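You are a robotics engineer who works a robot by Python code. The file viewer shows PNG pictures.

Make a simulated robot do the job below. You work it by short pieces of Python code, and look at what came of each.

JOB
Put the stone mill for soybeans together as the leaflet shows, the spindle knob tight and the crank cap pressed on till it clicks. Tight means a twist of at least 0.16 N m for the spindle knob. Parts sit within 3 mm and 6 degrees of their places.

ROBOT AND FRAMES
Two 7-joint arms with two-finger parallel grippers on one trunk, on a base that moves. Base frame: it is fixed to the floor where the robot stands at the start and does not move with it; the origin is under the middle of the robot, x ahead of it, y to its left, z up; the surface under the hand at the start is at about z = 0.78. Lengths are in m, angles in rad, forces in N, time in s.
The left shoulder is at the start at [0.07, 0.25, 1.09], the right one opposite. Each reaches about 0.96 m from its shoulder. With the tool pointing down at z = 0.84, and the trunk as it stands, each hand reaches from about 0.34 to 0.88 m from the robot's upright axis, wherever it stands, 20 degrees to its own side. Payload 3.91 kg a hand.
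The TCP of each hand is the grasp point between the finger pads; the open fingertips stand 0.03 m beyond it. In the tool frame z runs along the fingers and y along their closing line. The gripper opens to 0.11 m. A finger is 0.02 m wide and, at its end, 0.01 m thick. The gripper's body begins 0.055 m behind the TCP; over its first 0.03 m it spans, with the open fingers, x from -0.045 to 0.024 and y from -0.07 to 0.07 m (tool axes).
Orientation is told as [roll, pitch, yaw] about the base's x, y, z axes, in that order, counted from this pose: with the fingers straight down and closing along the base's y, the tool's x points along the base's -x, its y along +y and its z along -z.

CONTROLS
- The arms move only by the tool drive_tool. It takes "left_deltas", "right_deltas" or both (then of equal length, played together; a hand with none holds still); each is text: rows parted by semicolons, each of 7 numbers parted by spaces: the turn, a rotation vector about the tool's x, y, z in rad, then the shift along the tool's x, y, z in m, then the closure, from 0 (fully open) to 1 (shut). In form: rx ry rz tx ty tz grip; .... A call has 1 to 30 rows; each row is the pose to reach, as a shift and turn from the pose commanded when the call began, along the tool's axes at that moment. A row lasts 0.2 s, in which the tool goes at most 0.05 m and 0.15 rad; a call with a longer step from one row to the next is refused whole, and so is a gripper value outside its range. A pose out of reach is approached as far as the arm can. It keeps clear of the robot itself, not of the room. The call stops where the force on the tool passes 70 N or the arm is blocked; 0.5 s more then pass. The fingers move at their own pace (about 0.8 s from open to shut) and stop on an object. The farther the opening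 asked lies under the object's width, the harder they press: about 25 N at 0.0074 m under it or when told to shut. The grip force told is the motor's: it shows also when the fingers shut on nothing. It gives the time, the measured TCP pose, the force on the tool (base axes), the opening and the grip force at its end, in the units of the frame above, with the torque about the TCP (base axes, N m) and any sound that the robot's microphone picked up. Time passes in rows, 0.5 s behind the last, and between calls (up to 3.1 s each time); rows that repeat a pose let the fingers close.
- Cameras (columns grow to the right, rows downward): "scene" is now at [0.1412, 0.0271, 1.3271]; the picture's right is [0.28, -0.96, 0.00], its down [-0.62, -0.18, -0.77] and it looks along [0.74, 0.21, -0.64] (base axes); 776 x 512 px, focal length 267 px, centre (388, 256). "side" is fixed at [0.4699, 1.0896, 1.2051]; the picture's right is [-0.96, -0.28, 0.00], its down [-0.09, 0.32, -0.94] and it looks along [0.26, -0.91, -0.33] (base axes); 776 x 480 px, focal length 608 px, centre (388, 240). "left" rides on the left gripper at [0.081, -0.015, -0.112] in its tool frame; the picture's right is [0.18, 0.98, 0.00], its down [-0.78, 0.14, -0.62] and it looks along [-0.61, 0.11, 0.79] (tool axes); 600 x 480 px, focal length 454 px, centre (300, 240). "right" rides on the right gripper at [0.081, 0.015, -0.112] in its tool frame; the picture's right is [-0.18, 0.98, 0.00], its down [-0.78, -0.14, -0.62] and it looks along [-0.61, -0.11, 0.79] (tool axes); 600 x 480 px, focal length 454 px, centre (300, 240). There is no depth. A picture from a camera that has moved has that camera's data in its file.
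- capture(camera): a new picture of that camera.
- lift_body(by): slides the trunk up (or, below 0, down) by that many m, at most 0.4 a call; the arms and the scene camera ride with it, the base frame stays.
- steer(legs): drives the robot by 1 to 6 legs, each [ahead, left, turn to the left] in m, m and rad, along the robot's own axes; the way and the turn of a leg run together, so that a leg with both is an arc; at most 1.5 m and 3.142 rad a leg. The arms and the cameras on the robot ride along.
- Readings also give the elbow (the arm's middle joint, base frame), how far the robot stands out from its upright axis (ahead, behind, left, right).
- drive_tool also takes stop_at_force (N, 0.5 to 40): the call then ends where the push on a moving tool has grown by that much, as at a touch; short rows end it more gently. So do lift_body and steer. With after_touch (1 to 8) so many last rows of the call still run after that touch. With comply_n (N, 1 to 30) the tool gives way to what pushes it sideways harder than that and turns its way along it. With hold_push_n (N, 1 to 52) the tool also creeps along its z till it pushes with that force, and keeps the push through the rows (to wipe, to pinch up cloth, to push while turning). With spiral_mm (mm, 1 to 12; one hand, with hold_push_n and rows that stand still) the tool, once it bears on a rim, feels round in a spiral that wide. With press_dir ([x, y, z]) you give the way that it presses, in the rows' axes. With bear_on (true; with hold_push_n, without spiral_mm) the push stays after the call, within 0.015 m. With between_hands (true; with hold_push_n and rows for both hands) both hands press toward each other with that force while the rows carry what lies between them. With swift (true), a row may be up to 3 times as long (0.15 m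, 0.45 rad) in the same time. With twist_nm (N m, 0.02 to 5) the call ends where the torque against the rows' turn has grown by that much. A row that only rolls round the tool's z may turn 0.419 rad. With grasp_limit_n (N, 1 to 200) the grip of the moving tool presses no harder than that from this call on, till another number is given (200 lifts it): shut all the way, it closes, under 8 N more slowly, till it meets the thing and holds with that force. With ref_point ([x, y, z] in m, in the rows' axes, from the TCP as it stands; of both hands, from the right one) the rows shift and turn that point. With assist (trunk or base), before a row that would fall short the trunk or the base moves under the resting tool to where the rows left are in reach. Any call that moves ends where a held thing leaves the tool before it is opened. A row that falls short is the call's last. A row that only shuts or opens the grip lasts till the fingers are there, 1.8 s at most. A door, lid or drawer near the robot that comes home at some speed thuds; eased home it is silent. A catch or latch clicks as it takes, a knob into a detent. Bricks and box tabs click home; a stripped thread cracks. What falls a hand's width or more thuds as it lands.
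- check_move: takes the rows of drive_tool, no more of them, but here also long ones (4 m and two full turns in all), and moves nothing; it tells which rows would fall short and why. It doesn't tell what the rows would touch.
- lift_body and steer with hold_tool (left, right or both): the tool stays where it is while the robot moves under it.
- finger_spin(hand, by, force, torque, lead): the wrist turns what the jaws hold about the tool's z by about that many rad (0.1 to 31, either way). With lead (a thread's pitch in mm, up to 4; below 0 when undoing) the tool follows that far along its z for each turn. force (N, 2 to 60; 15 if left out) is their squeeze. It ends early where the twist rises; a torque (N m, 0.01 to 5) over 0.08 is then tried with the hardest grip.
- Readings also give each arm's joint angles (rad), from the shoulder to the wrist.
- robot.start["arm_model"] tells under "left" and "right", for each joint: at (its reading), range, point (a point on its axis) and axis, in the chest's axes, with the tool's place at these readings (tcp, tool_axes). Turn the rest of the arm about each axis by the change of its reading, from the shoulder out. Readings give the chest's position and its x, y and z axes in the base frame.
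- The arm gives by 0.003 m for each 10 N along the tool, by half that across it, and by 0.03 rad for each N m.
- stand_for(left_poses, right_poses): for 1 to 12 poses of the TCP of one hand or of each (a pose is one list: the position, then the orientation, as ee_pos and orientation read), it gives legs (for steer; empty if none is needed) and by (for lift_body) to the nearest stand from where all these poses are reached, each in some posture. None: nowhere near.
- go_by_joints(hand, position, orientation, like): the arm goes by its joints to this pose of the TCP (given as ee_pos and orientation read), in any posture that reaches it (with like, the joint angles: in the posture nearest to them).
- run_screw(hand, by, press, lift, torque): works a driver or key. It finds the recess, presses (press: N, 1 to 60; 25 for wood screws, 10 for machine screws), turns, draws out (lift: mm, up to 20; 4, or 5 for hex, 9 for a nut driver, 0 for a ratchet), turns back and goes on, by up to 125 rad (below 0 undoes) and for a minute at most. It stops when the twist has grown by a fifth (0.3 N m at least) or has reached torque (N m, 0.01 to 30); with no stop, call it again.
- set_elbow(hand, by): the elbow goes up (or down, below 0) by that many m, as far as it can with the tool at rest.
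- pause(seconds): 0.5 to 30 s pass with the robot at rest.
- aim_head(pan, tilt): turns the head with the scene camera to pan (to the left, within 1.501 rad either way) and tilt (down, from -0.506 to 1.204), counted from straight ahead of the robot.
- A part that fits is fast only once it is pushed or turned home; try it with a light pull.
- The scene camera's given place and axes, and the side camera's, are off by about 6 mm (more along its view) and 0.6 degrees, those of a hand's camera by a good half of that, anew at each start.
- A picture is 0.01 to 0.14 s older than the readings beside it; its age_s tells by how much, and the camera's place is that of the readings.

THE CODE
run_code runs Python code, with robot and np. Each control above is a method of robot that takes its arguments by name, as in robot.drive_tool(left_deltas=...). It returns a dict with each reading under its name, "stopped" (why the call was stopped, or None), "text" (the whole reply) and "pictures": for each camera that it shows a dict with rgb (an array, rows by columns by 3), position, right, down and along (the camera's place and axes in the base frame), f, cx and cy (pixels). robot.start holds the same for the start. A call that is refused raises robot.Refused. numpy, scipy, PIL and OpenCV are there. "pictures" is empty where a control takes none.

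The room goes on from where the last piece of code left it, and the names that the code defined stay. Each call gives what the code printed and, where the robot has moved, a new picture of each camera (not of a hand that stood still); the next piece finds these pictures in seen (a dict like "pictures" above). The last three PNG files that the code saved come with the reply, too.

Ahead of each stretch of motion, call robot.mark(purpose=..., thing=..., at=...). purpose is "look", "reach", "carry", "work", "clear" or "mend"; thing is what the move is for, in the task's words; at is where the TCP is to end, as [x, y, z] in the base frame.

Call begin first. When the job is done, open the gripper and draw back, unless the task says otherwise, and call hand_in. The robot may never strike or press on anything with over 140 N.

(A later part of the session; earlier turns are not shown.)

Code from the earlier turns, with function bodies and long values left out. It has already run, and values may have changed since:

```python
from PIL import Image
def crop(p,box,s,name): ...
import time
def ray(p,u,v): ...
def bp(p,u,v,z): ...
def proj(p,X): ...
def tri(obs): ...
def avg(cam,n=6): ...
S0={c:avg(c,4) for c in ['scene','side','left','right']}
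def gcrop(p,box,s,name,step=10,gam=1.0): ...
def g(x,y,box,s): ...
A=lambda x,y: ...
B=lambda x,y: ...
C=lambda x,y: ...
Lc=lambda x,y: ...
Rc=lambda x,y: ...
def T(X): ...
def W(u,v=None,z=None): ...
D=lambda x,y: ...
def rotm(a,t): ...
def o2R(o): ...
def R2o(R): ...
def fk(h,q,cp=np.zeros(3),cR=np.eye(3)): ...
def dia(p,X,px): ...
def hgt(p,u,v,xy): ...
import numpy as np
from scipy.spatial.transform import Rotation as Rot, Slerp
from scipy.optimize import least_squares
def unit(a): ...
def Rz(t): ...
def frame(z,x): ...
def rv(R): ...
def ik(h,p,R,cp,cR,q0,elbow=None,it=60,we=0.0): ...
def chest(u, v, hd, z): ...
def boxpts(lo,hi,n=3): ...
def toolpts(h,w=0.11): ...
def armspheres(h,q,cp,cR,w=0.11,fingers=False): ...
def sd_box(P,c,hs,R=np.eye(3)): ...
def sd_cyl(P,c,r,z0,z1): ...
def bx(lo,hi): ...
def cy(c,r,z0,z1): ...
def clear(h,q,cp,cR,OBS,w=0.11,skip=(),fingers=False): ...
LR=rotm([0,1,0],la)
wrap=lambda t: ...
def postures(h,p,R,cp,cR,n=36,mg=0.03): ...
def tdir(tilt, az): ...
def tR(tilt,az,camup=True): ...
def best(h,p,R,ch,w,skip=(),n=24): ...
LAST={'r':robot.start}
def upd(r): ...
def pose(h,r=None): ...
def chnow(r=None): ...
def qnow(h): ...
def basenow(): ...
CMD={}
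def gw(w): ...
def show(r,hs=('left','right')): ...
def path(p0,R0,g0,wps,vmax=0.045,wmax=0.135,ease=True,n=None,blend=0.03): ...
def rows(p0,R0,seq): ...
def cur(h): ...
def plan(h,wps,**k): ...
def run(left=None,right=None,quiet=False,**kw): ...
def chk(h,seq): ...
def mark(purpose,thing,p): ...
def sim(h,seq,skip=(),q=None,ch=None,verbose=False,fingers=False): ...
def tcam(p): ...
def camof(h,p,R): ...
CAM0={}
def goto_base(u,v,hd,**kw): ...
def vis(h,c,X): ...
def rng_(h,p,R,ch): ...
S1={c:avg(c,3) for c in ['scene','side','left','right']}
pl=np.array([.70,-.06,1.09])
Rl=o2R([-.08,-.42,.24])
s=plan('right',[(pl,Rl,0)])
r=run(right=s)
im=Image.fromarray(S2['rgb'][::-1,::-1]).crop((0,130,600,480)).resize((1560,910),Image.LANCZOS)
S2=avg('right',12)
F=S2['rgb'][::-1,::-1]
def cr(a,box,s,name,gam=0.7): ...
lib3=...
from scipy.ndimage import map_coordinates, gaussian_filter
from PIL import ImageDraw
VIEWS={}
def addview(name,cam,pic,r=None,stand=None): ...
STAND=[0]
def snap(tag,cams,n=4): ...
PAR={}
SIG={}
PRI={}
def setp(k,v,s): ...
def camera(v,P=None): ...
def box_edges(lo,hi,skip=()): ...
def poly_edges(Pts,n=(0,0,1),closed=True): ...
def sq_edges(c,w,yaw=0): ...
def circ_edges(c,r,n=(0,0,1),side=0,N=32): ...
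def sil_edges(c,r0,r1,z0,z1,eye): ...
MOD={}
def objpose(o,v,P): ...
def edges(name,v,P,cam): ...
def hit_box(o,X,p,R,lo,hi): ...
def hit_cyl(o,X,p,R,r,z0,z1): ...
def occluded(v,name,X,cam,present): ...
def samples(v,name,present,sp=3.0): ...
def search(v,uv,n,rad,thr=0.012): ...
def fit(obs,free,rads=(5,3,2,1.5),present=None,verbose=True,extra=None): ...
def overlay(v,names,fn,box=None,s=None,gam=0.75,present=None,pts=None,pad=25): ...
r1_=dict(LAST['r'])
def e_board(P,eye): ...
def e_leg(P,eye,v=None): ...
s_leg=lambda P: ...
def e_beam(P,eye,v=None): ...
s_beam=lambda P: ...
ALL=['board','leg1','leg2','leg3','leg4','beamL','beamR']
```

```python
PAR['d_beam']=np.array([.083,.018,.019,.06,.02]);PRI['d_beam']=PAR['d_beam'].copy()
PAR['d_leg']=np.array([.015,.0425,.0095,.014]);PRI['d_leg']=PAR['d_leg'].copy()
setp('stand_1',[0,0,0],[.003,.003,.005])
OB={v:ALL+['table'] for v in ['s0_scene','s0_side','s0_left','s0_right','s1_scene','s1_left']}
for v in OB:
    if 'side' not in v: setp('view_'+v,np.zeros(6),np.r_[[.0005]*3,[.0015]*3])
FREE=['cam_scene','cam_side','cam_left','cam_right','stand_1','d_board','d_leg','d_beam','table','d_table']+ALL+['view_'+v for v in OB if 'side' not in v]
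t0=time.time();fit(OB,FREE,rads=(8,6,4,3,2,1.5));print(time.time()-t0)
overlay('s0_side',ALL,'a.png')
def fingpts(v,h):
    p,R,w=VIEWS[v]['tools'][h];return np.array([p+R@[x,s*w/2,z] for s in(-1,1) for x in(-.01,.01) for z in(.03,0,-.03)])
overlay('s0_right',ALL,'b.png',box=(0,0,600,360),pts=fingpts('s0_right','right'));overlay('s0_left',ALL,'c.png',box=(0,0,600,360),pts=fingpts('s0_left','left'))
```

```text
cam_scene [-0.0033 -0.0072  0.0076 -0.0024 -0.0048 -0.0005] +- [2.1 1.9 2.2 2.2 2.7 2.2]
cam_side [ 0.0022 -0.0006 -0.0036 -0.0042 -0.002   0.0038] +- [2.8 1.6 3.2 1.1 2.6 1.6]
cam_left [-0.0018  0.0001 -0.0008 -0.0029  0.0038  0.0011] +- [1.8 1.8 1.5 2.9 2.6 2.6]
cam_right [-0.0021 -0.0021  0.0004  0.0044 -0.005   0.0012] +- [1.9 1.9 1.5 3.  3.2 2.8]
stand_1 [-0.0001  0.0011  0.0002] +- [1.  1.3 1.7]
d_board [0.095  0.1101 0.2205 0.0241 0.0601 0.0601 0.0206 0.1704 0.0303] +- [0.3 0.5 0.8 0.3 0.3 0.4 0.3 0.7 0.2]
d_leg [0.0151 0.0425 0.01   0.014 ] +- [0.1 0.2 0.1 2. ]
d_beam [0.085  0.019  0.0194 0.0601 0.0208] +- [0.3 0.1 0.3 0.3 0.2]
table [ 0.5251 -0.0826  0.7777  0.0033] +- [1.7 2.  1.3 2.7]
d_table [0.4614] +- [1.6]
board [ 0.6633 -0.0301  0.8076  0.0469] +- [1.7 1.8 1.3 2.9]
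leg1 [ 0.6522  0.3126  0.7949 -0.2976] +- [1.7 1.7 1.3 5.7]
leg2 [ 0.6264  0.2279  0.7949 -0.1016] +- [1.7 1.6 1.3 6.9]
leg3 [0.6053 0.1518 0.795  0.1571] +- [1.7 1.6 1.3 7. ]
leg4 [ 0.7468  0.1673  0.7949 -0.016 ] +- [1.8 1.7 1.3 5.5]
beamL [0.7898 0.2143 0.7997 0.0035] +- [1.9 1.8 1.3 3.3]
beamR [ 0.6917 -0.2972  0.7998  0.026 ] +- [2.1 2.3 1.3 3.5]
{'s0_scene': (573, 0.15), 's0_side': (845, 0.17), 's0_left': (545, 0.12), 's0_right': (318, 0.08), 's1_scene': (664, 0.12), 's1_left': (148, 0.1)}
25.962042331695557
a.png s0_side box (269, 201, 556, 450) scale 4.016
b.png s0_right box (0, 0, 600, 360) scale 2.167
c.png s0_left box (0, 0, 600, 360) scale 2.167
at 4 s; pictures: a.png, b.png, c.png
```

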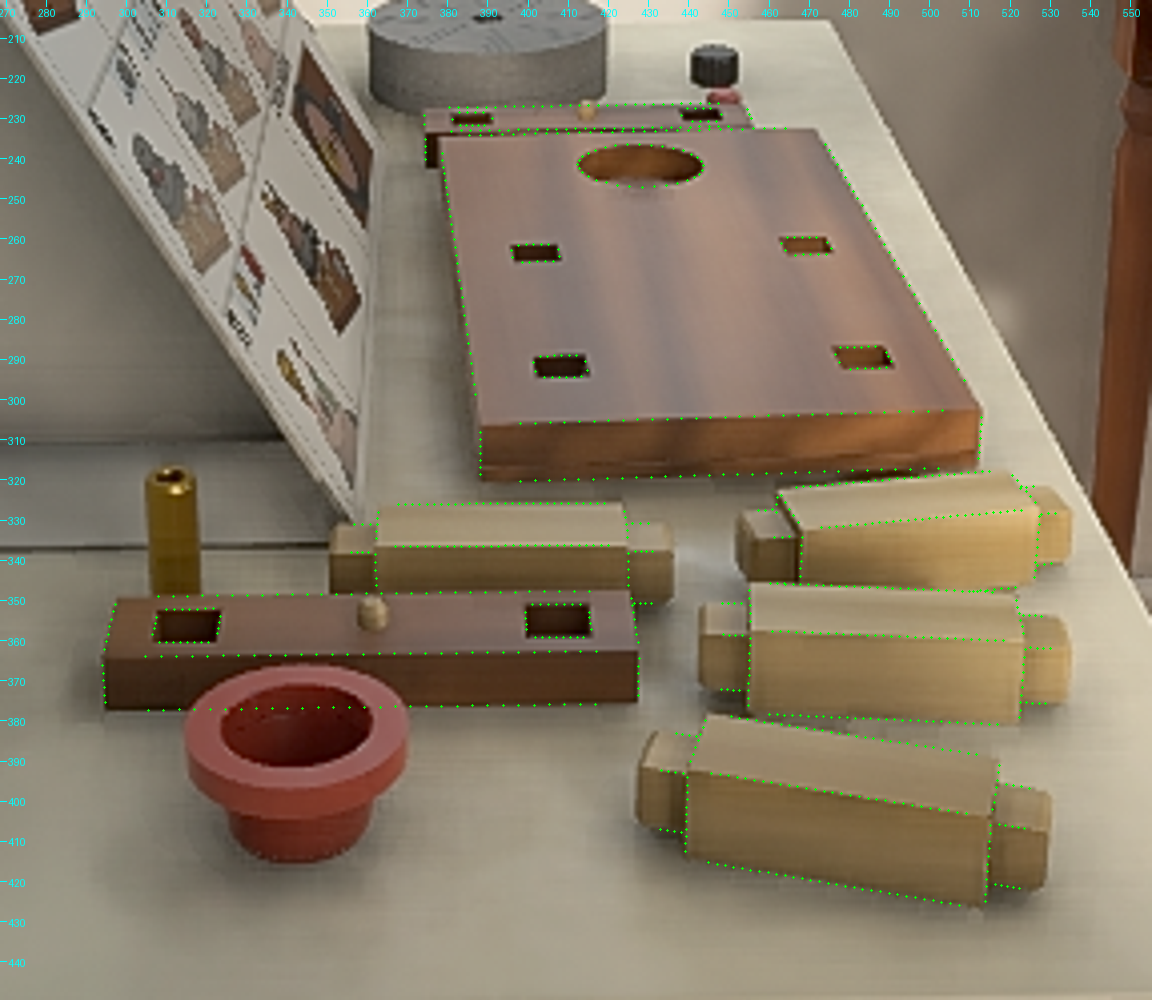

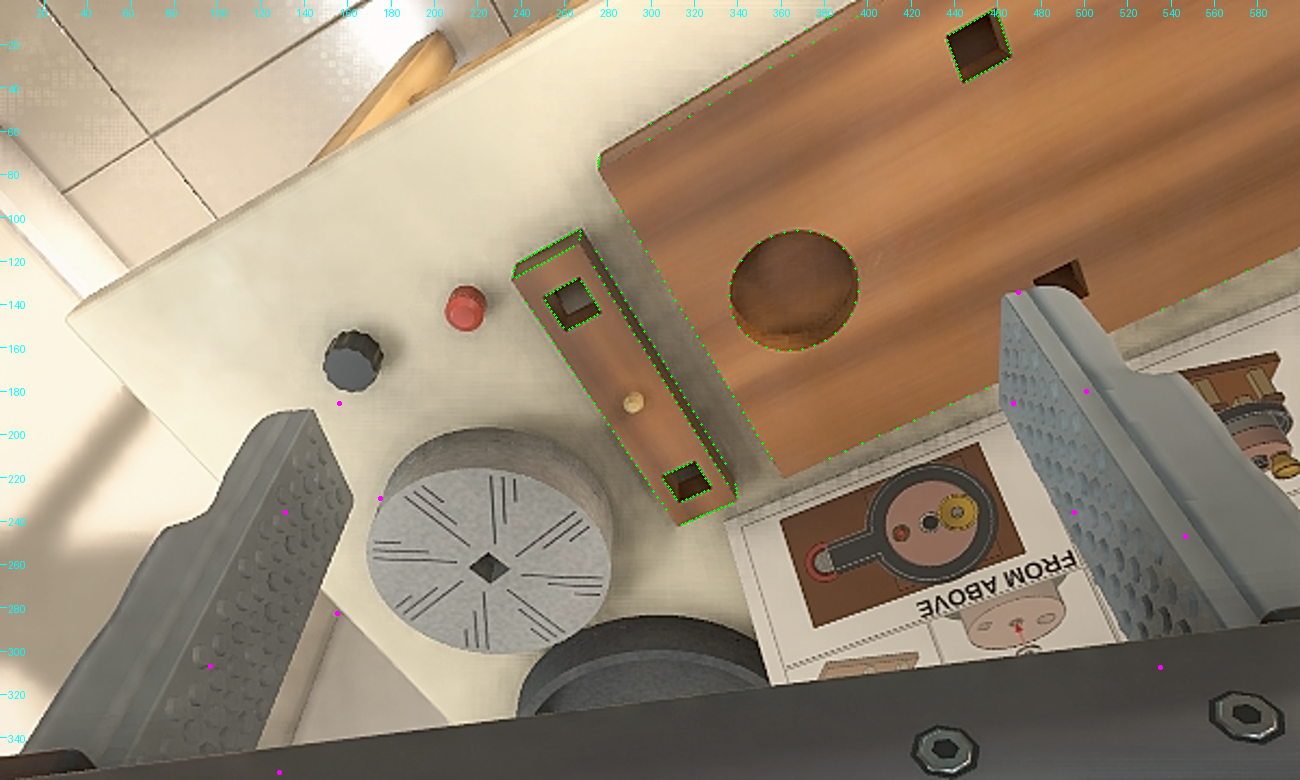

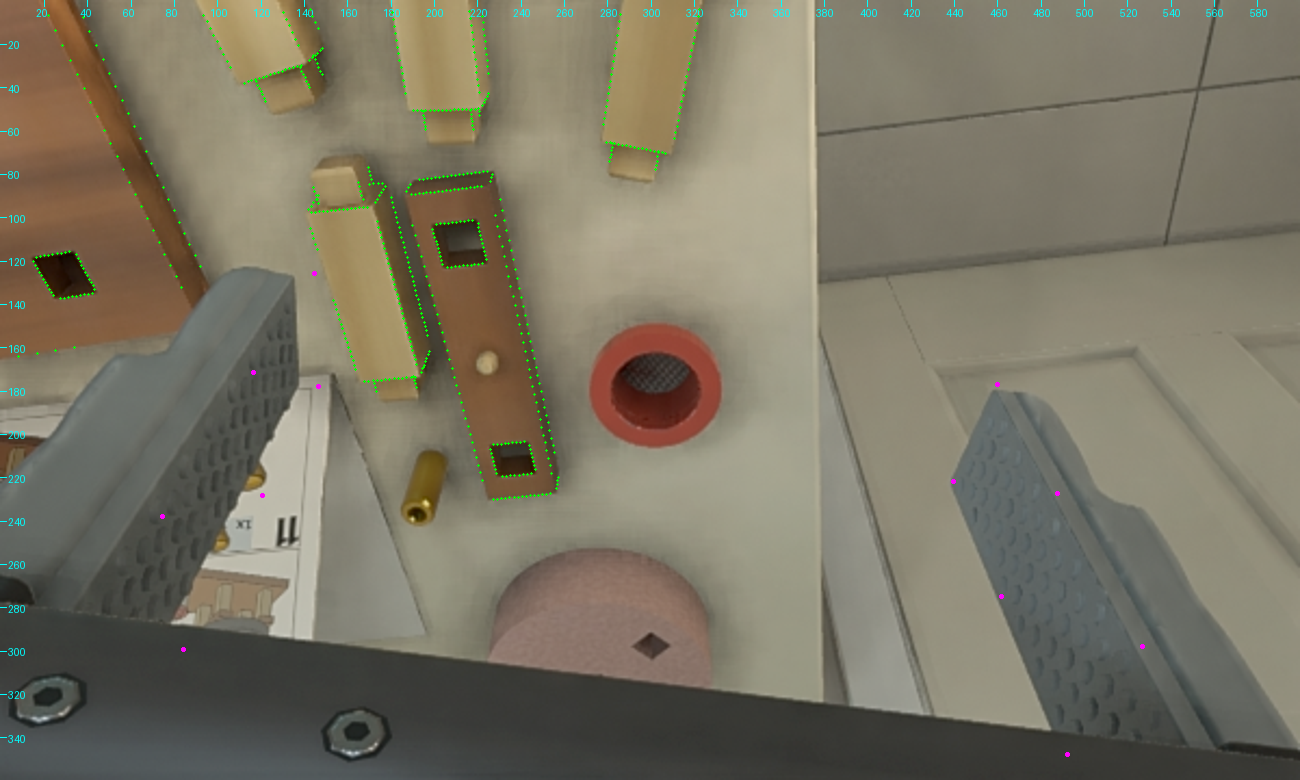

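```python
for v,w in VIEWS.items():
    if w['cam'] in('left','right'):
        p,R,_=w['tools'][w['cam']];c=w['c'];Rc_=R.T@np.stack([c['right'],c['down'],c['along']],1)
        pf,Rf,*_=fk(w['cam'],w['r'][w['cam']+'_joint angles'],*w['ch'])
        print(v,R.T@(c['position']-p),rv(CAM0[w['cam']][1]@Rc_.T), 'fk-read',pf-p,rv(Rf@R.T))
for i in range(2):
    r=robot.capture(camera='left');print(r.keys(),r['pictures']['left']['position'])
print(S1['left']['position'],seen['left']['position'])
gcrop(VIEWS['s1_side']['rgb'],(470,0,640,230),5,'a.png',10,0.7)
```

```text
s0_left [ 0.0809 -0.0147 -0.1103] [ 0. -0.  0.] fk-read [-0.0045  0.0002  0.0022] [-0.0001 -0.007  -0.0017]
s0_right [ 0.082   0.0135 -0.1127] [-0.  0.  0.] fk-read [-0.0055 -0.0012  0.0019] [-0.0008 -0.0056  0.0007]
s1_left [ 0.0819 -0.0158 -0.1108] [0.0009 0.0001 0.0022] fk-read [-0.0047 -0.001   0.0033] [ 0.0015 -0.0034  0.0017]
s2_right [ 0.0819  0.0139 -0.1131] [ 0.0011 -0.0016 -0.0009] fk-read [-0.0041 -0.0012  0.0037] [ 0.0041 -0.0032  0.0012]
dict_keys(['stopped', 'text', 'taken', 'pictures']) [0.408  0.6114 1.231 ]
dict_keys(['stopped', 'text', 'taken', 'pictures']) [0.408  0.6114 1.231 ]
[0.4078 0.6111 1.2314] [0.408  0.6114 1.231 ]
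at 4 s; pictures: a.png
```

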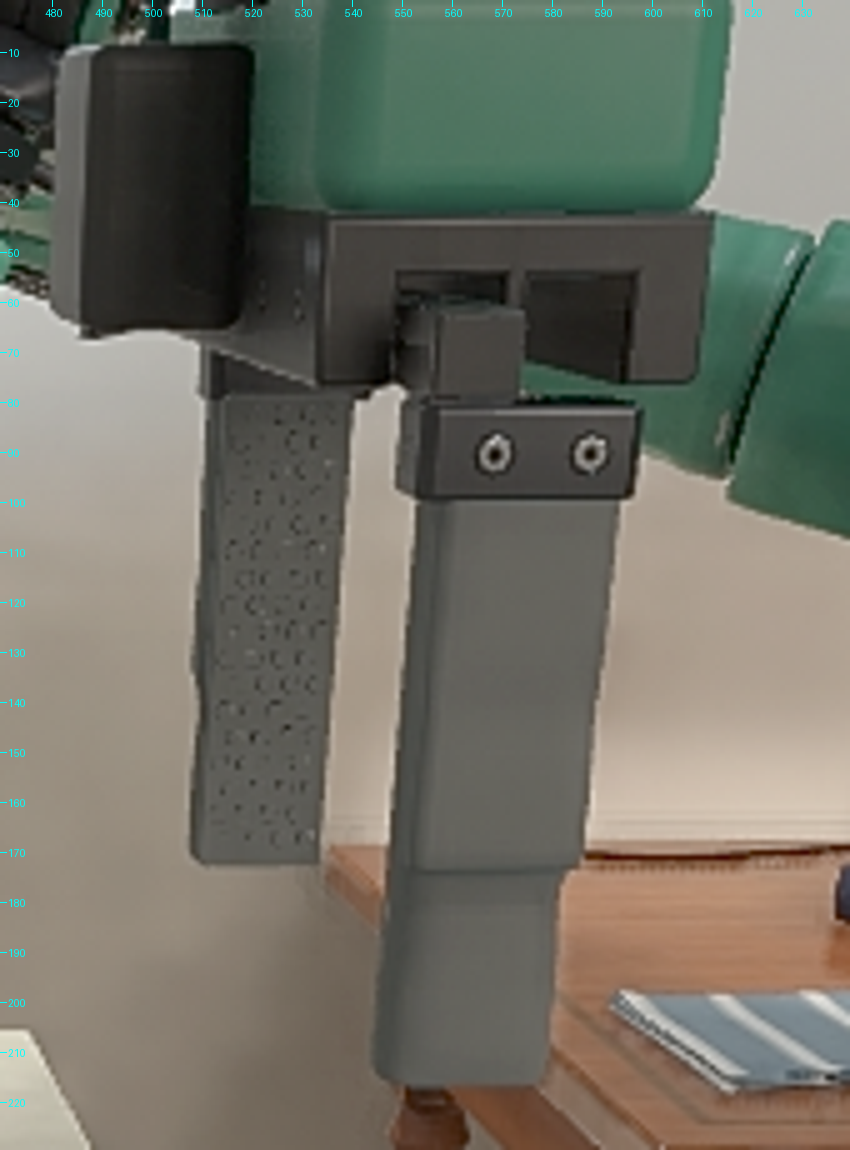

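```python
lib4=r'''
MOUNT={h:(np.array([.081,s*.015,-.112]),CAM0[h][1]) for h,s in(('left',-1),('right',1))}
for h in MOUNT:
    u_,s_,vt=np.linalg.svd(MOUNT[h][1]);MOUNT[h]=(MOUNT[h][0],u_@vt)
def vtool(h,c):
    R=np.stack([c['right'],c['down'],c['along']],1);u_,s_,vt=np.linalg.svd(R);R=u_@vt@MOUNT[h][1].T
    return c['position']-R@MOUNT[h][0],R
_addview=addview
def addview(name,cam,pic,r=None,stand=None):
    w=_addview(name,cam,pic,r,stand);fixtools(w,r is None)
    if cam!='side': setp('view_'+name,np.zeros(6),np.r_[[.0005]*3,[.0015]*3])
    return w
def fixtools(w,live=False):
    for h in('left','right'):
        if w['cam']==h: w['tools'][h]=vtool(h,w['c'])+(w['tools'][h][2],)
        elif live: w['tools'][h]=vtool(h,tcam(robot.capture(camera=h)['pictures'][h]))+(w['tools'][h][2],)
def objpose(o,v,P):
    k=o['pose'];x=P[k]
    if o.get('hand'):
        tp,tRm,_=VIEWS[v]['tools'][o['hand']];kk='view_'+v
        if VIEWS[v]['cam']==o['hand'] and kk in P:
            Rc=tRm@MOUNT[o['hand']][1];pc=tp+tRm@MOUNT[o['hand']][0];Q=Rc@Rot.from_rotvec(P[kk][3:]).as_matrix()@Rc.T
            tp=pc+Rc@P[kk][:3]+Q@(tp-pc);tRm=Q@tRm
        ks='stand_%d'%VIEWS[v]['stand']
        if ks in P:
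            d=P[ks];oo=VIEWS[v]['ch'][0]*[1,1,0];tp=Rz(d[2])@(tp-oo)+oo+[d[0],d[1],0];tRm=Rz(d[2])@tRm
        return tp+tRm@x[:3],tRm@o['R0']@Rot.from_rotvec(x[3:6]).as_matrix()
    R=Rz(x[3]) if len(x)>=4 else np.eye(3)
    if len(x)==6: R=Rot.from_rotvec([x[4],x[5],0]).as_matrix()@R
    return x[:3],R@o.get('R0',np.eye(3))
def sync(h):
    p,R=vtool(h,tcam(robot.capture(camera=h)['pictures'][h]));p=p+R@PAR['fing_'+h][:3]
    d=p-CMD[h][0] if h in CMD else None
    CMD[h]=(p,R);return d
'''
open('lib4.py','w').write(lib4);exec(lib4)
for w in VIEWS.values(): fixtools(w)
fixtools(VIEWS['s1_side'],True)
setp('d_fing',[.01,.03,0.0,.0105],[.0005,.0007,.0005,.001])
def mk_fing(h):
    def e(P,eye,v):
        a,zt,dy,b=P['d_fing'];w=VIEWS[v]['tools'][h][2]/2+dy;E=[];n=unit(eye)
        for s in(-1,1):
            ni=np.array([0,-s,0.])
            E+=[(np.array([a,s*w,zt]),np.array([-a,s*w,zt]),ni,ni),(np.array([-a,s*w,zt]),np.array([-b,s*w,-.02]),ni,ni),(np.array([a,s*w,zt]),np.array([b,s*w,-.02]),ni,ni)]
        return E
    return e
for h in('left','right'):
    setp('fing_'+h,np.zeros(6),[.001]*3+[.002]*3);MOD['fing_'+h]=dict(pose='fing_'+h,hand=h,R0=np.eye(3),dims=['d_fing'],edges=mk_fing(h),solids=lambda P:[])
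# start from the fingertip corners
for h,v,pp in (('right','s0_right',[(143,188.5),(162.3,229),(461.5,135.5),(461,186.5)]),('left','s0_left',[(135.5,127),(137.5,177),(459.5,179.5),(439,222.5)])):
    p,R,w=VIEWS[v]['tools'][h];X=np.array([p+R@[x,s*w/2,.03] for s in(-1,1) for x in(.01,-.01)])
    c0=PAR['cam_'+h].copy()
    def f(x):
        P=dict(PAR);P['cam_'+h]=x;return np.r_[(proj(camera(v,P),X)-pp).ravel(),(x-c0)/np.r_[[.003]*3,[.002]*3]]
    s=least_squares(f,c0,x_scale=.001);print(h,s.x,s.fun.round(1));PAR['cam_'+h]=s.x
for v in OB:
    if 'left' in v: OB[v]=OB[v]+['fing_left']
    if 'right' in v: OB[v]=OB[v]+['fing_right']
FREE+=['fing_left','fing_right','d_fing']
fit(OB,FREE,rads=(4,3,2,1.5))
overlay('s0_right',OB['s0_right'],'b.png',box=(0,0,600,360));overlay('s0_left',OB['s0_left'],'c.png',box=(0,0,600,360))
overlay('s1_side',['fing_left'],'a.png',box=(470,0,640,230))
```

```text
right [-0.0001 -0.0031  0.0025  0.0042 -0.0048  0.0007] [-0.2 -1.8  0.9  2.4  0.4 -0.7 -1.   0.3  0.7 -0.3  0.7 -0.1  0.1 -0.3]
left [ 0.0001 -0.0017  0.0044 -0.0031  0.0038  0.0008] [ 0.2 -1.5  0.6  1.8 -0.2 -1.4 -0.6  1.2  0.6 -0.6  1.7 -0.1  0.  -0.1]
cam_scene [-0.005  -0.0068  0.0095 -0.0022 -0.0055 -0.0007] +- [1.7 1.7 1.6 2.2 2.3 1.8]
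cam_side [ 0.0017  0.0004 -0.0042 -0.0045 -0.002   0.0038] +- [2.1 1.5 2.4 1.1 1.9 1.5]
cam_left [-0.0005 -0.0008  0.001  -0.0041  0.0057  0.0013] +- [0.9 1.  1.1 2.4 2.1 1.6]
cam_right [-0.0012 -0.0024  0.0009  0.0057 -0.0012  0.0027] +- [1.  1.  1.1 2.6 2.5 1.7]
stand_1 [ 0.0005  0.0011 -0.0004] +- [1.  1.4 1.9]
d_board [0.095  0.1099 0.2203 0.0241 0.0601 0.06   0.0206 0.1703 0.0303] +- [0.3 0.4 0.6 0.3 0.3 0.3 0.2 0.6 0.2]
d_leg [0.015  0.0425 0.01   0.014 ] +- [0.1 0.2 0.1 2. ]
d_beam [0.0849 0.0189 0.0195 0.06   0.0208] +- [0.3 0.1 0.3 0.2 0.2]
table [ 0.526  -0.0801  0.7772  0.0036] +- [1.1 1.3 1.2 1.9]
d_table [0.4605] +- [1.3]
board [ 0.664  -0.0277  0.807   0.0469] +- [1.1 1.  1.2 2.1]
leg1 [ 0.6528  0.3142  0.7944 -0.2966] +- [1.1 1.  1.2 6. ]
leg2 [ 0.6272  0.2297  0.7944 -0.1016] +- [1.1 1.  1.2 6.7]
leg3 [0.6061 0.1537 0.7945 0.1575] +- [1.1 0.9 1.2 6.8]
leg4 [ 0.7474  0.1692  0.7944 -0.0159] +- [1.2 1.  1.2 5.2]
beamL [0.7903 0.2161 0.7993 0.0037] +- [1.3 1.  1.2 2.9]
beamR [ 0.6923 -0.2944  0.7993  0.027 ] +- [1.3 1.4 1.2 2.9]
fing_left [ 0.0003 -0.0005 -0.0012  0.0008  0.0001  0.0007] +- [0.8 0.8 0.8 1.7 1.8 1.7]
fing_right [-0.0002 -0.0001  0.0005  0.0016 -0.0001 -0.0001] +- [0.8 0.9 0.8 1.7 1.9 1.8]
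d_fing [0.0098 0.0296 0.0006 0.0099] +- [0.1 0.7 0.4 0.1]
{'s0_scene': (573, 0.15), 's0_side': (843, 0.17), 's0_left': (698, 0.12), 's0_right': (469, 0.14), 's1_scene': (663, 0.12), 's1_left': (198, 0.26)}
b.png s0_right box (0, 0, 600, 360) scale 2.167
c.png s0_left box (0, 0, 600, 360) scale 2.167
a.png s1_side box (470, 0, 640, 230) scale 4.348
at 4 s; pictures: b.png, c.png, a.png
```

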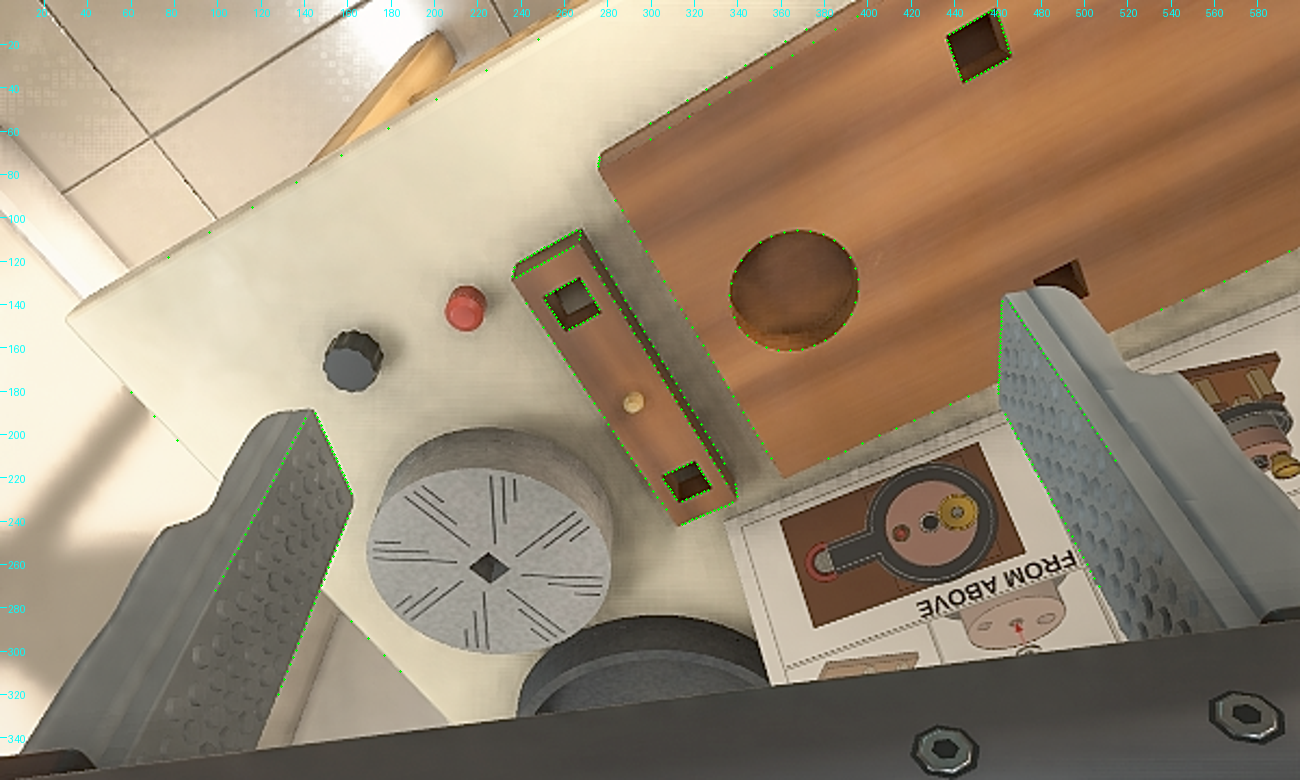

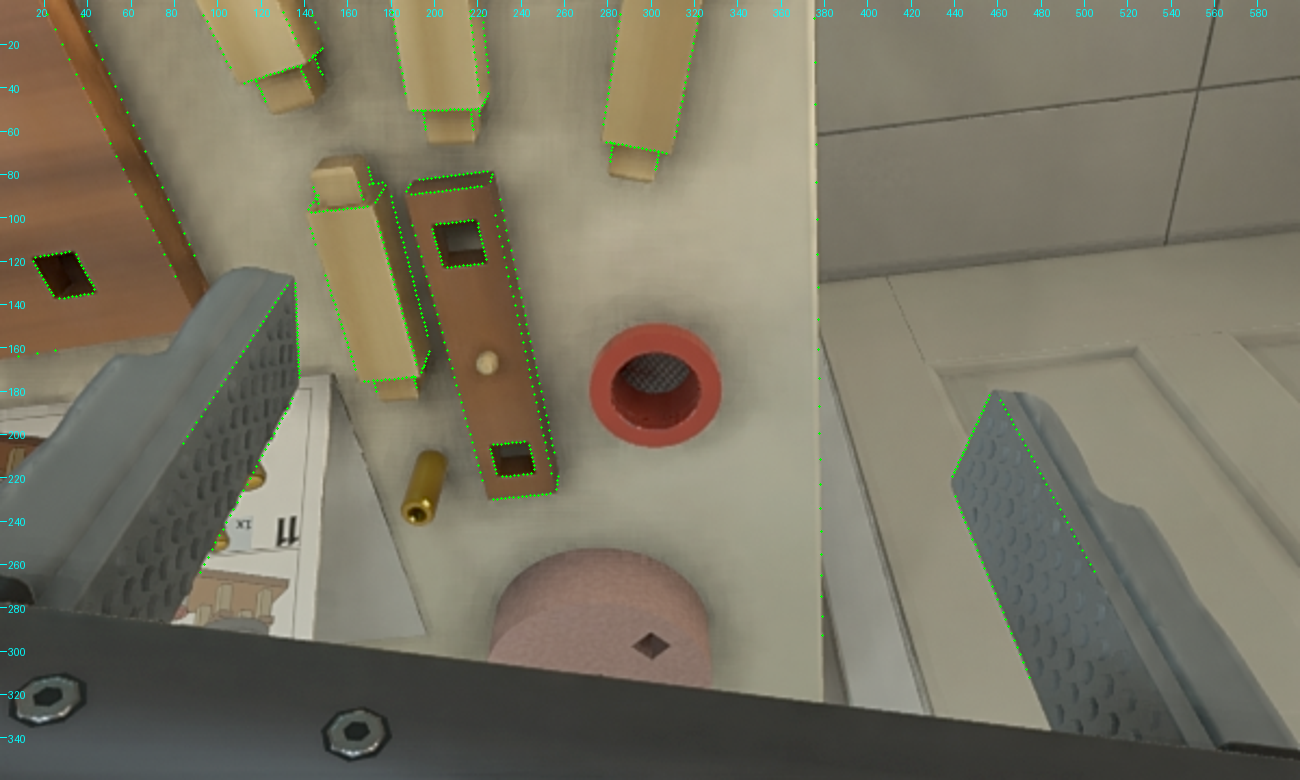

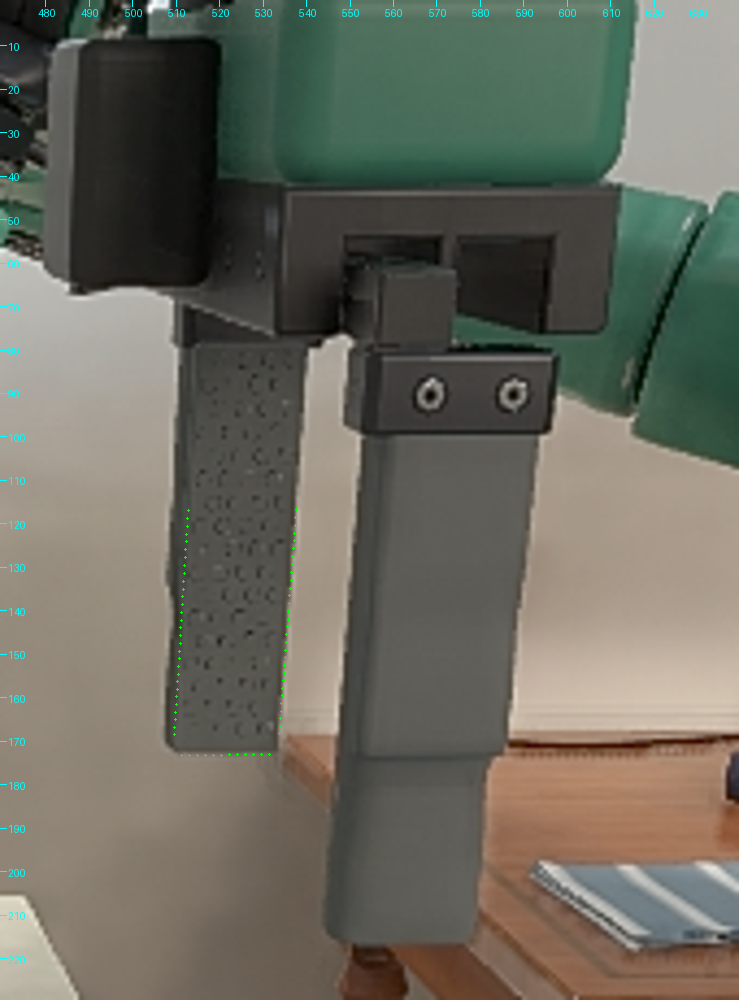

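```python
TZ=0.7793
def leg_grasp(k,tilt=20):
    x=PAR['leg%d'%k];az=np.degrees(x[3]);a=Rz(x[3])[:,0];R=tR(tilt,az,False)
    gp=x[:3]-0.015*a;return gp-R[:,2]*0.0205,R
def hole(i,j):
    b=PAR['board'];return b[:3]+Rz(b[3])@np.array([i*.06,j*.06,0])
for h in('left','right'): print(sync(h))
g,Rg=leg_grasp(1);pre=g-Rg[:,2]*0.065
sl=plan('left',[(pre+[-.01,.02,.06],Rg,gw(.06)),(pre,Rg,gw(.052))])
bR=PAR['beamR'];RbR=tR(0,np.degrees(bR[3]),False);hov=np.array([bR[0],bR[1],0.93])
sr=plan('right',[(hov+[-.01,0.03,.08],RbR,gw(.07)),(hov,RbR,gw(.056))],n=len(sl))
sim('left',sl);sim('right',sr);chk('left',sl);chk('right',sr)
mark('reach','first leg',pre)
r=run(left=sl,right=sr)
print(sync('left'),sync('right'))
snap('a1',['left','right','scene','side'])
overlay('a1_left',ALL+['fing_left'],'a.png',box=(0,0,600,360));overlay('a1_right',ALL+['fing_right'],'b.png',box=(0,0,600,360))
```

```text
None
[-0.0013 -0.0044  0.0003]
sim left rows 9 worst (0.141, 'table', 'body', 8) ikerr 0.0000 q [ 1.56  1.32 -1.67  2.24  1.28 -1.21  0.68]
sim right rows 9 worst (0.1518, 'leaf', 'body', 8) ikerr 0.0000 q [ 1.58  0.94 -1.51  1.81 -1.55  1.64 -2.3 ]
check left : every row is in reach
check right : every row is in reach
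t 7.4 stopped: None
  left p [0.6103 0.3284 0.8761] z [ 0.324 -0.098 -0.941] x [-0.9    0.275 -0.338] F [-0.8  1.5 -0.3] Tq [-0.04  0.02  0.03] w 0.052 ff 0.1 q [ 1.55  1.32 -1.65  2.25  1.28 -1.22  0.68]
  right p [ 0.6932 -0.2926  0.9304] z [ 0.003  0.003 -1.   ] x [-1.    -0.028 -0.003] F [ 0.4 -0.3  0.1] Tq [-0.02 -0.04  0.02] w 0.0563 ff 0.0 q [ 1.59  0.94 -1.52  1.82 -1.54  1.63 -2.29]
  | left joints allow a turn about the tool's z of: [3.665, -2.269]
  | right joints allow a turn about the tool's z of: [5.236, -0.698]
[0.0006 0.0008 0.001 ] [0.0024 0.001  0.0002]
a.png a1_left box (0, 0, 600, 360) scale 2.167
b.png a1_right box (0, 0, 600, 360) scale 2.167
at 7 s; pictures: scene, right, left, side, a.png, b.png
```

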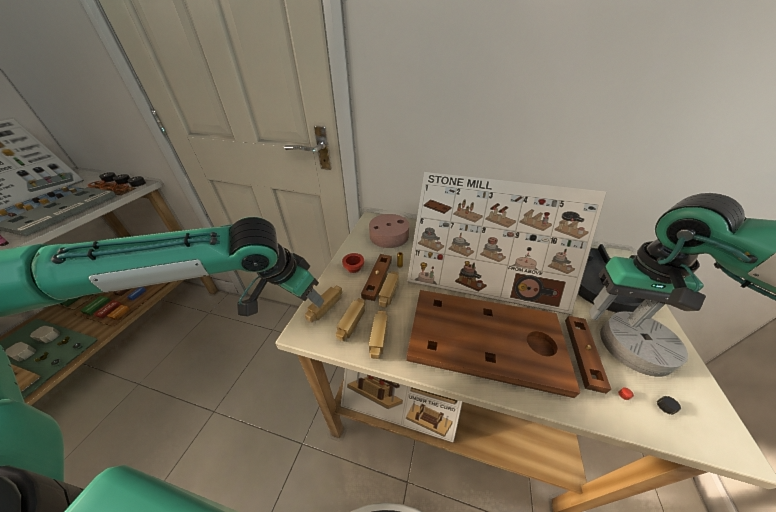

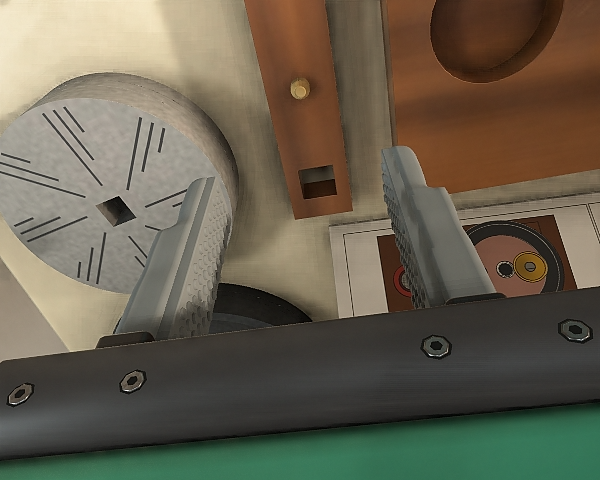

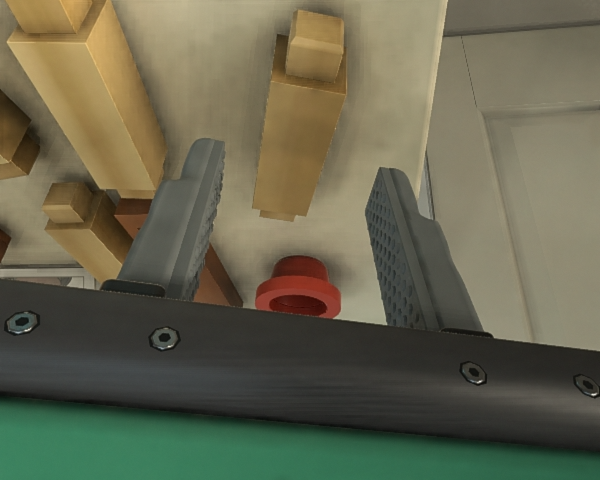

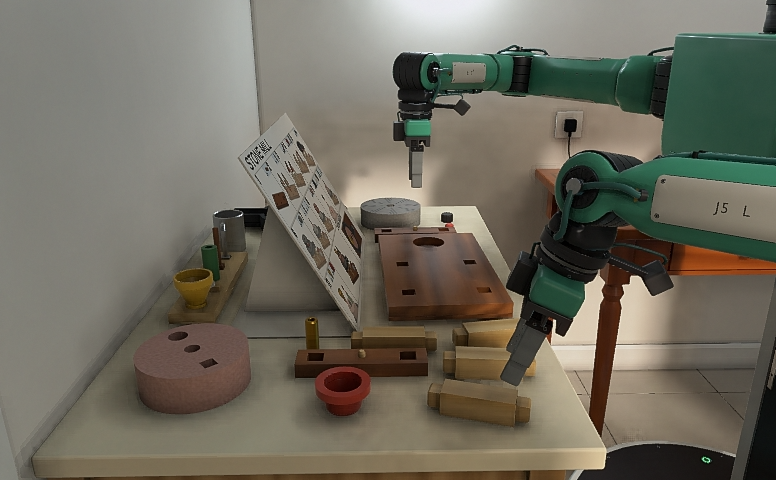

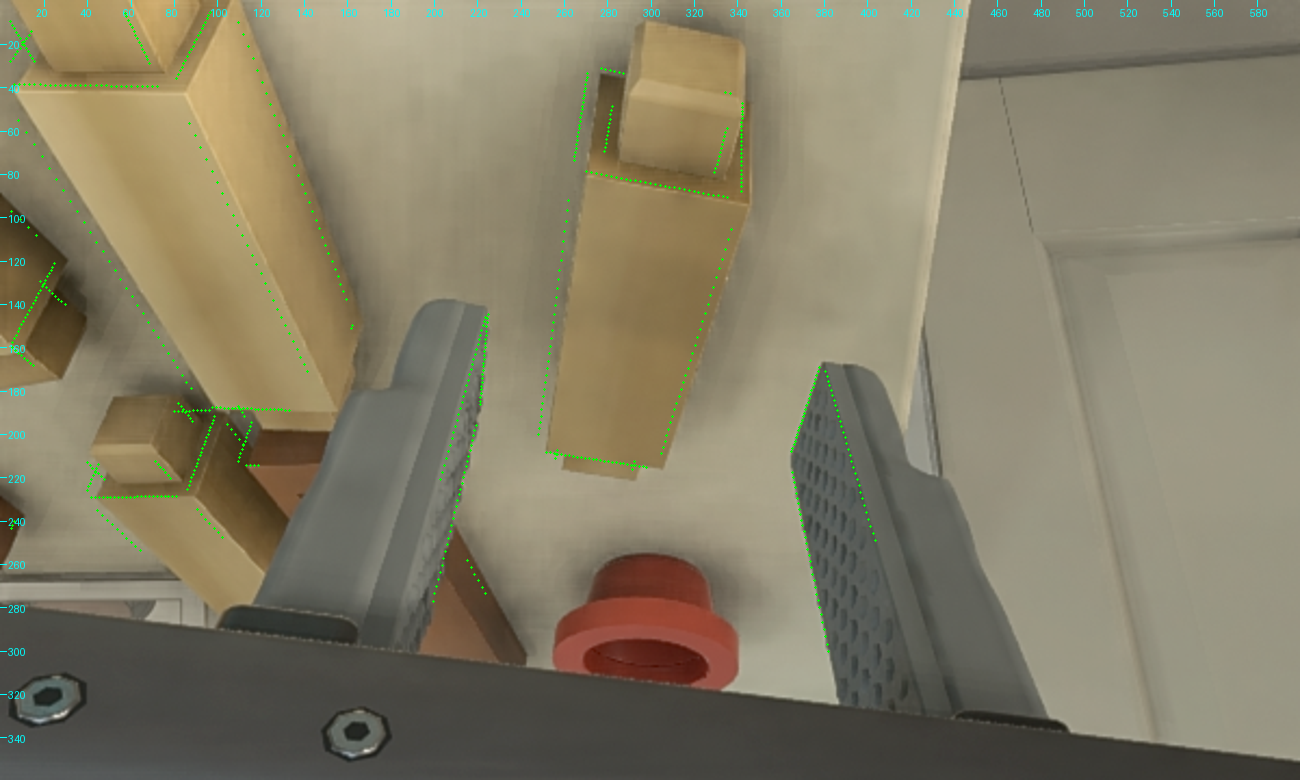

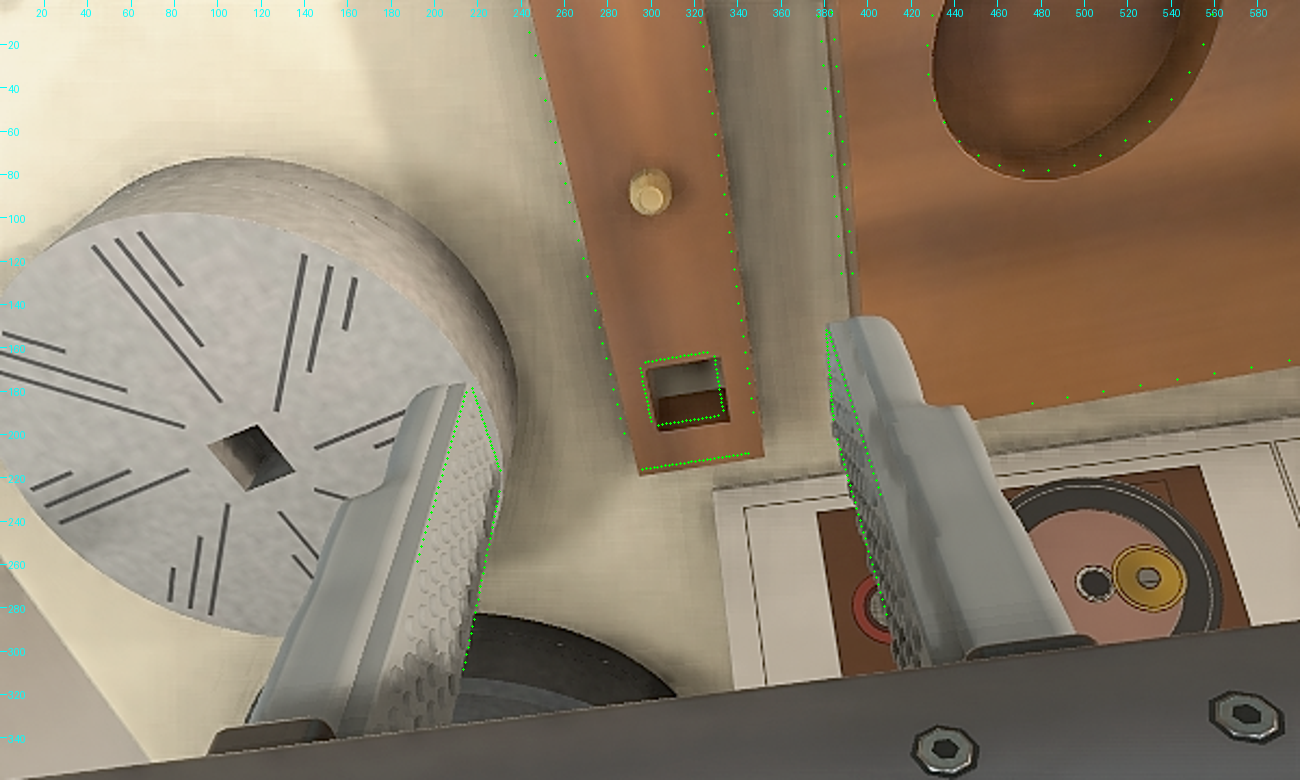

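```python
OB['a1_left']=ALL+['fing_left'];OB['a1_right']=ALL+['fing_right']
FREE+=['view_a1_left','view_a1_right']
fit(OB,FREE,rads=(6,4,2,1.5),verbose=2)
def truetool(v,h=None):
    h=h or VIEWS[v]['cam'];return objpose(MOD['fing_'+h],v,PAR)
def vsync(v,h=None):
    h=h or VIEWS[v]['cam'];p,R=truetool(v,h)
    if h in CMD: print('vsync',h,(p-CMD[h][0])*1000,rv(R@CMD[h][1].T))
    CMD[h]=(p,R)
vsync('a1_left');vsync('a1_right')
overlay('a1_left',ALL+['fing_left'],'a.png',box=(0,0,600,360))
```

```text
cam_scene [-0.0048 -0.007   0.0106 -0.0012 -0.0063 -0.001 ] +- [1.4 1.6 1.2 2.2 2.  1.6]
cam_side [ 0.0006  0.0006 -0.0043 -0.0044 -0.0017  0.0033] +- [1.9 1.3 2.  1.  1.7 1.3]
cam_left [-0.001  -0.0004  0.0007 -0.0055  0.0068  0.0012] +- [0.8 0.8 0.8 1.8 1.6 1.4]
cam_right [-0.0009 -0.0024  0.001   0.0053 -0.0022  0.0027] +- [0.9 0.9 0.8 2.2 1.8 1.6]
stand_1 [-0.0009  0.0002 -0.001 ] +- [0.6 0.9 1.3]
d_board [0.095  0.1098 0.2203 0.0241 0.0602 0.0599 0.0206 0.1703 0.0304] +- [0.2 0.4 0.5 0.3 0.2 0.3 0.2 0.4 0.1]
d_leg [0.0149 0.0425 0.0099 0.014 ] +- [0.  0.1 0.1 2. ]
d_beam [0.0849 0.019  0.0195 0.0601 0.021 ] +- [0.2 0.1 0.3 0.2 0.2]
table [ 0.5266 -0.08    0.777   0.0036] +- [0.9 1.1 0.9 1.7]
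d_table [0.4605] +- [0.9]
board [ 0.6647 -0.0277  0.8069  0.047 ] +- [0.9 0.9 0.8 1.9]
leg1 [ 0.6536  0.3142  0.7942 -0.2982] +- [1.  0.9 0.9 2.7]
leg2 [ 0.6278  0.2295  0.7943 -0.095 ] +- [0.9 0.9 0.9 3. ]
leg3 [0.6067 0.1535 0.7945 0.1601] +- [0.9 0.9 0.9 6.2]
leg4 [ 0.7482  0.1692  0.7943 -0.0174] +- [1.  0.9 0.9 4.3]
beamL [0.7911 0.2162 0.7991 0.004 ] +- [1.1 0.9 0.9 2.5]
beamR [ 0.6929 -0.2944  0.7993  0.0269] +- [1.1 1.1 0.9 2.3]
view_s0_scene [ 0.      0.0001 -0.     -0.0005  0.0003  0.0004] +- [0.5 0.5 0.5 1.2 1.2 1.2]
view_s0_left [-0.0001 -0.0001  0.      0.0004 -0.0001  0.0003] +- [0.5 0.5 0.4 1.2 1.2 1.2]
view_s0_right [ 0.     -0.0001  0.0003  0.0001 -0.     -0.0002] +- [0.5 0.5 0.5 1.3 1.3 1.2]
view_s1_scene [-0.0001 -0.0001  0.0001  0.0004 -0.0005 -0.0004] +- [0.5 0.5 0.5 1.2 1.2 1.2]
view_s1_left [ 0.0001  0.0002 -0.     -0.0009  0.0001 -0.0003] +- [0.4 0.5 0.5 1.2 1.1 1.3]
fing_left [-0.0001 -0.0007 -0.0016  0.0011  0.0004  0.0011] +- [0.7 0.8 0.7 1.5 1.8 1.6]
fing_right [-0.0002 -0.0001  0.0007  0.0008 -0.0002 -0.0011] +- [0.8 0.8 0.7 1.6 1.8 1.6]
d_fing [0.01   0.0296 0.0006 0.01  ] +- [0.1 0.6 0.1 0.1]
view_a1_left [-0.0002  0.0001 -0.0003  0.0001 -0.0004  0.0002] +- [0.4 0.4 0.4 1.3 1.2 1.2]
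view_a1_right [-0.0001 -0.0001 -0.0001  0.0003 -0.0002 -0.0003] +- [0.5 0.5 0.5 1.4 1.4 1.3]
{'s0_scene': (572, 0.15), 's0_side': (843, 0.18), 's0_left': (696, 0.12), 's0_right': (472, 0.1), 's1_scene': (664, 0.13), 's1_left': (290, 0.13), 'a1_left': (577, 0.16), 'a1_right': (305, 0.17)}
vsync left [-0.642  -0.6257  0.7533] [-0.0005  0.0007 -0.0028]
vsync right [-1.3233 -0.4714 -0.2853] [-0.0011  0.0001  0.0003]
a.png a1_left box (0, 0, 600, 360) scale 2.167
at 7 s; pictures: a.png
```

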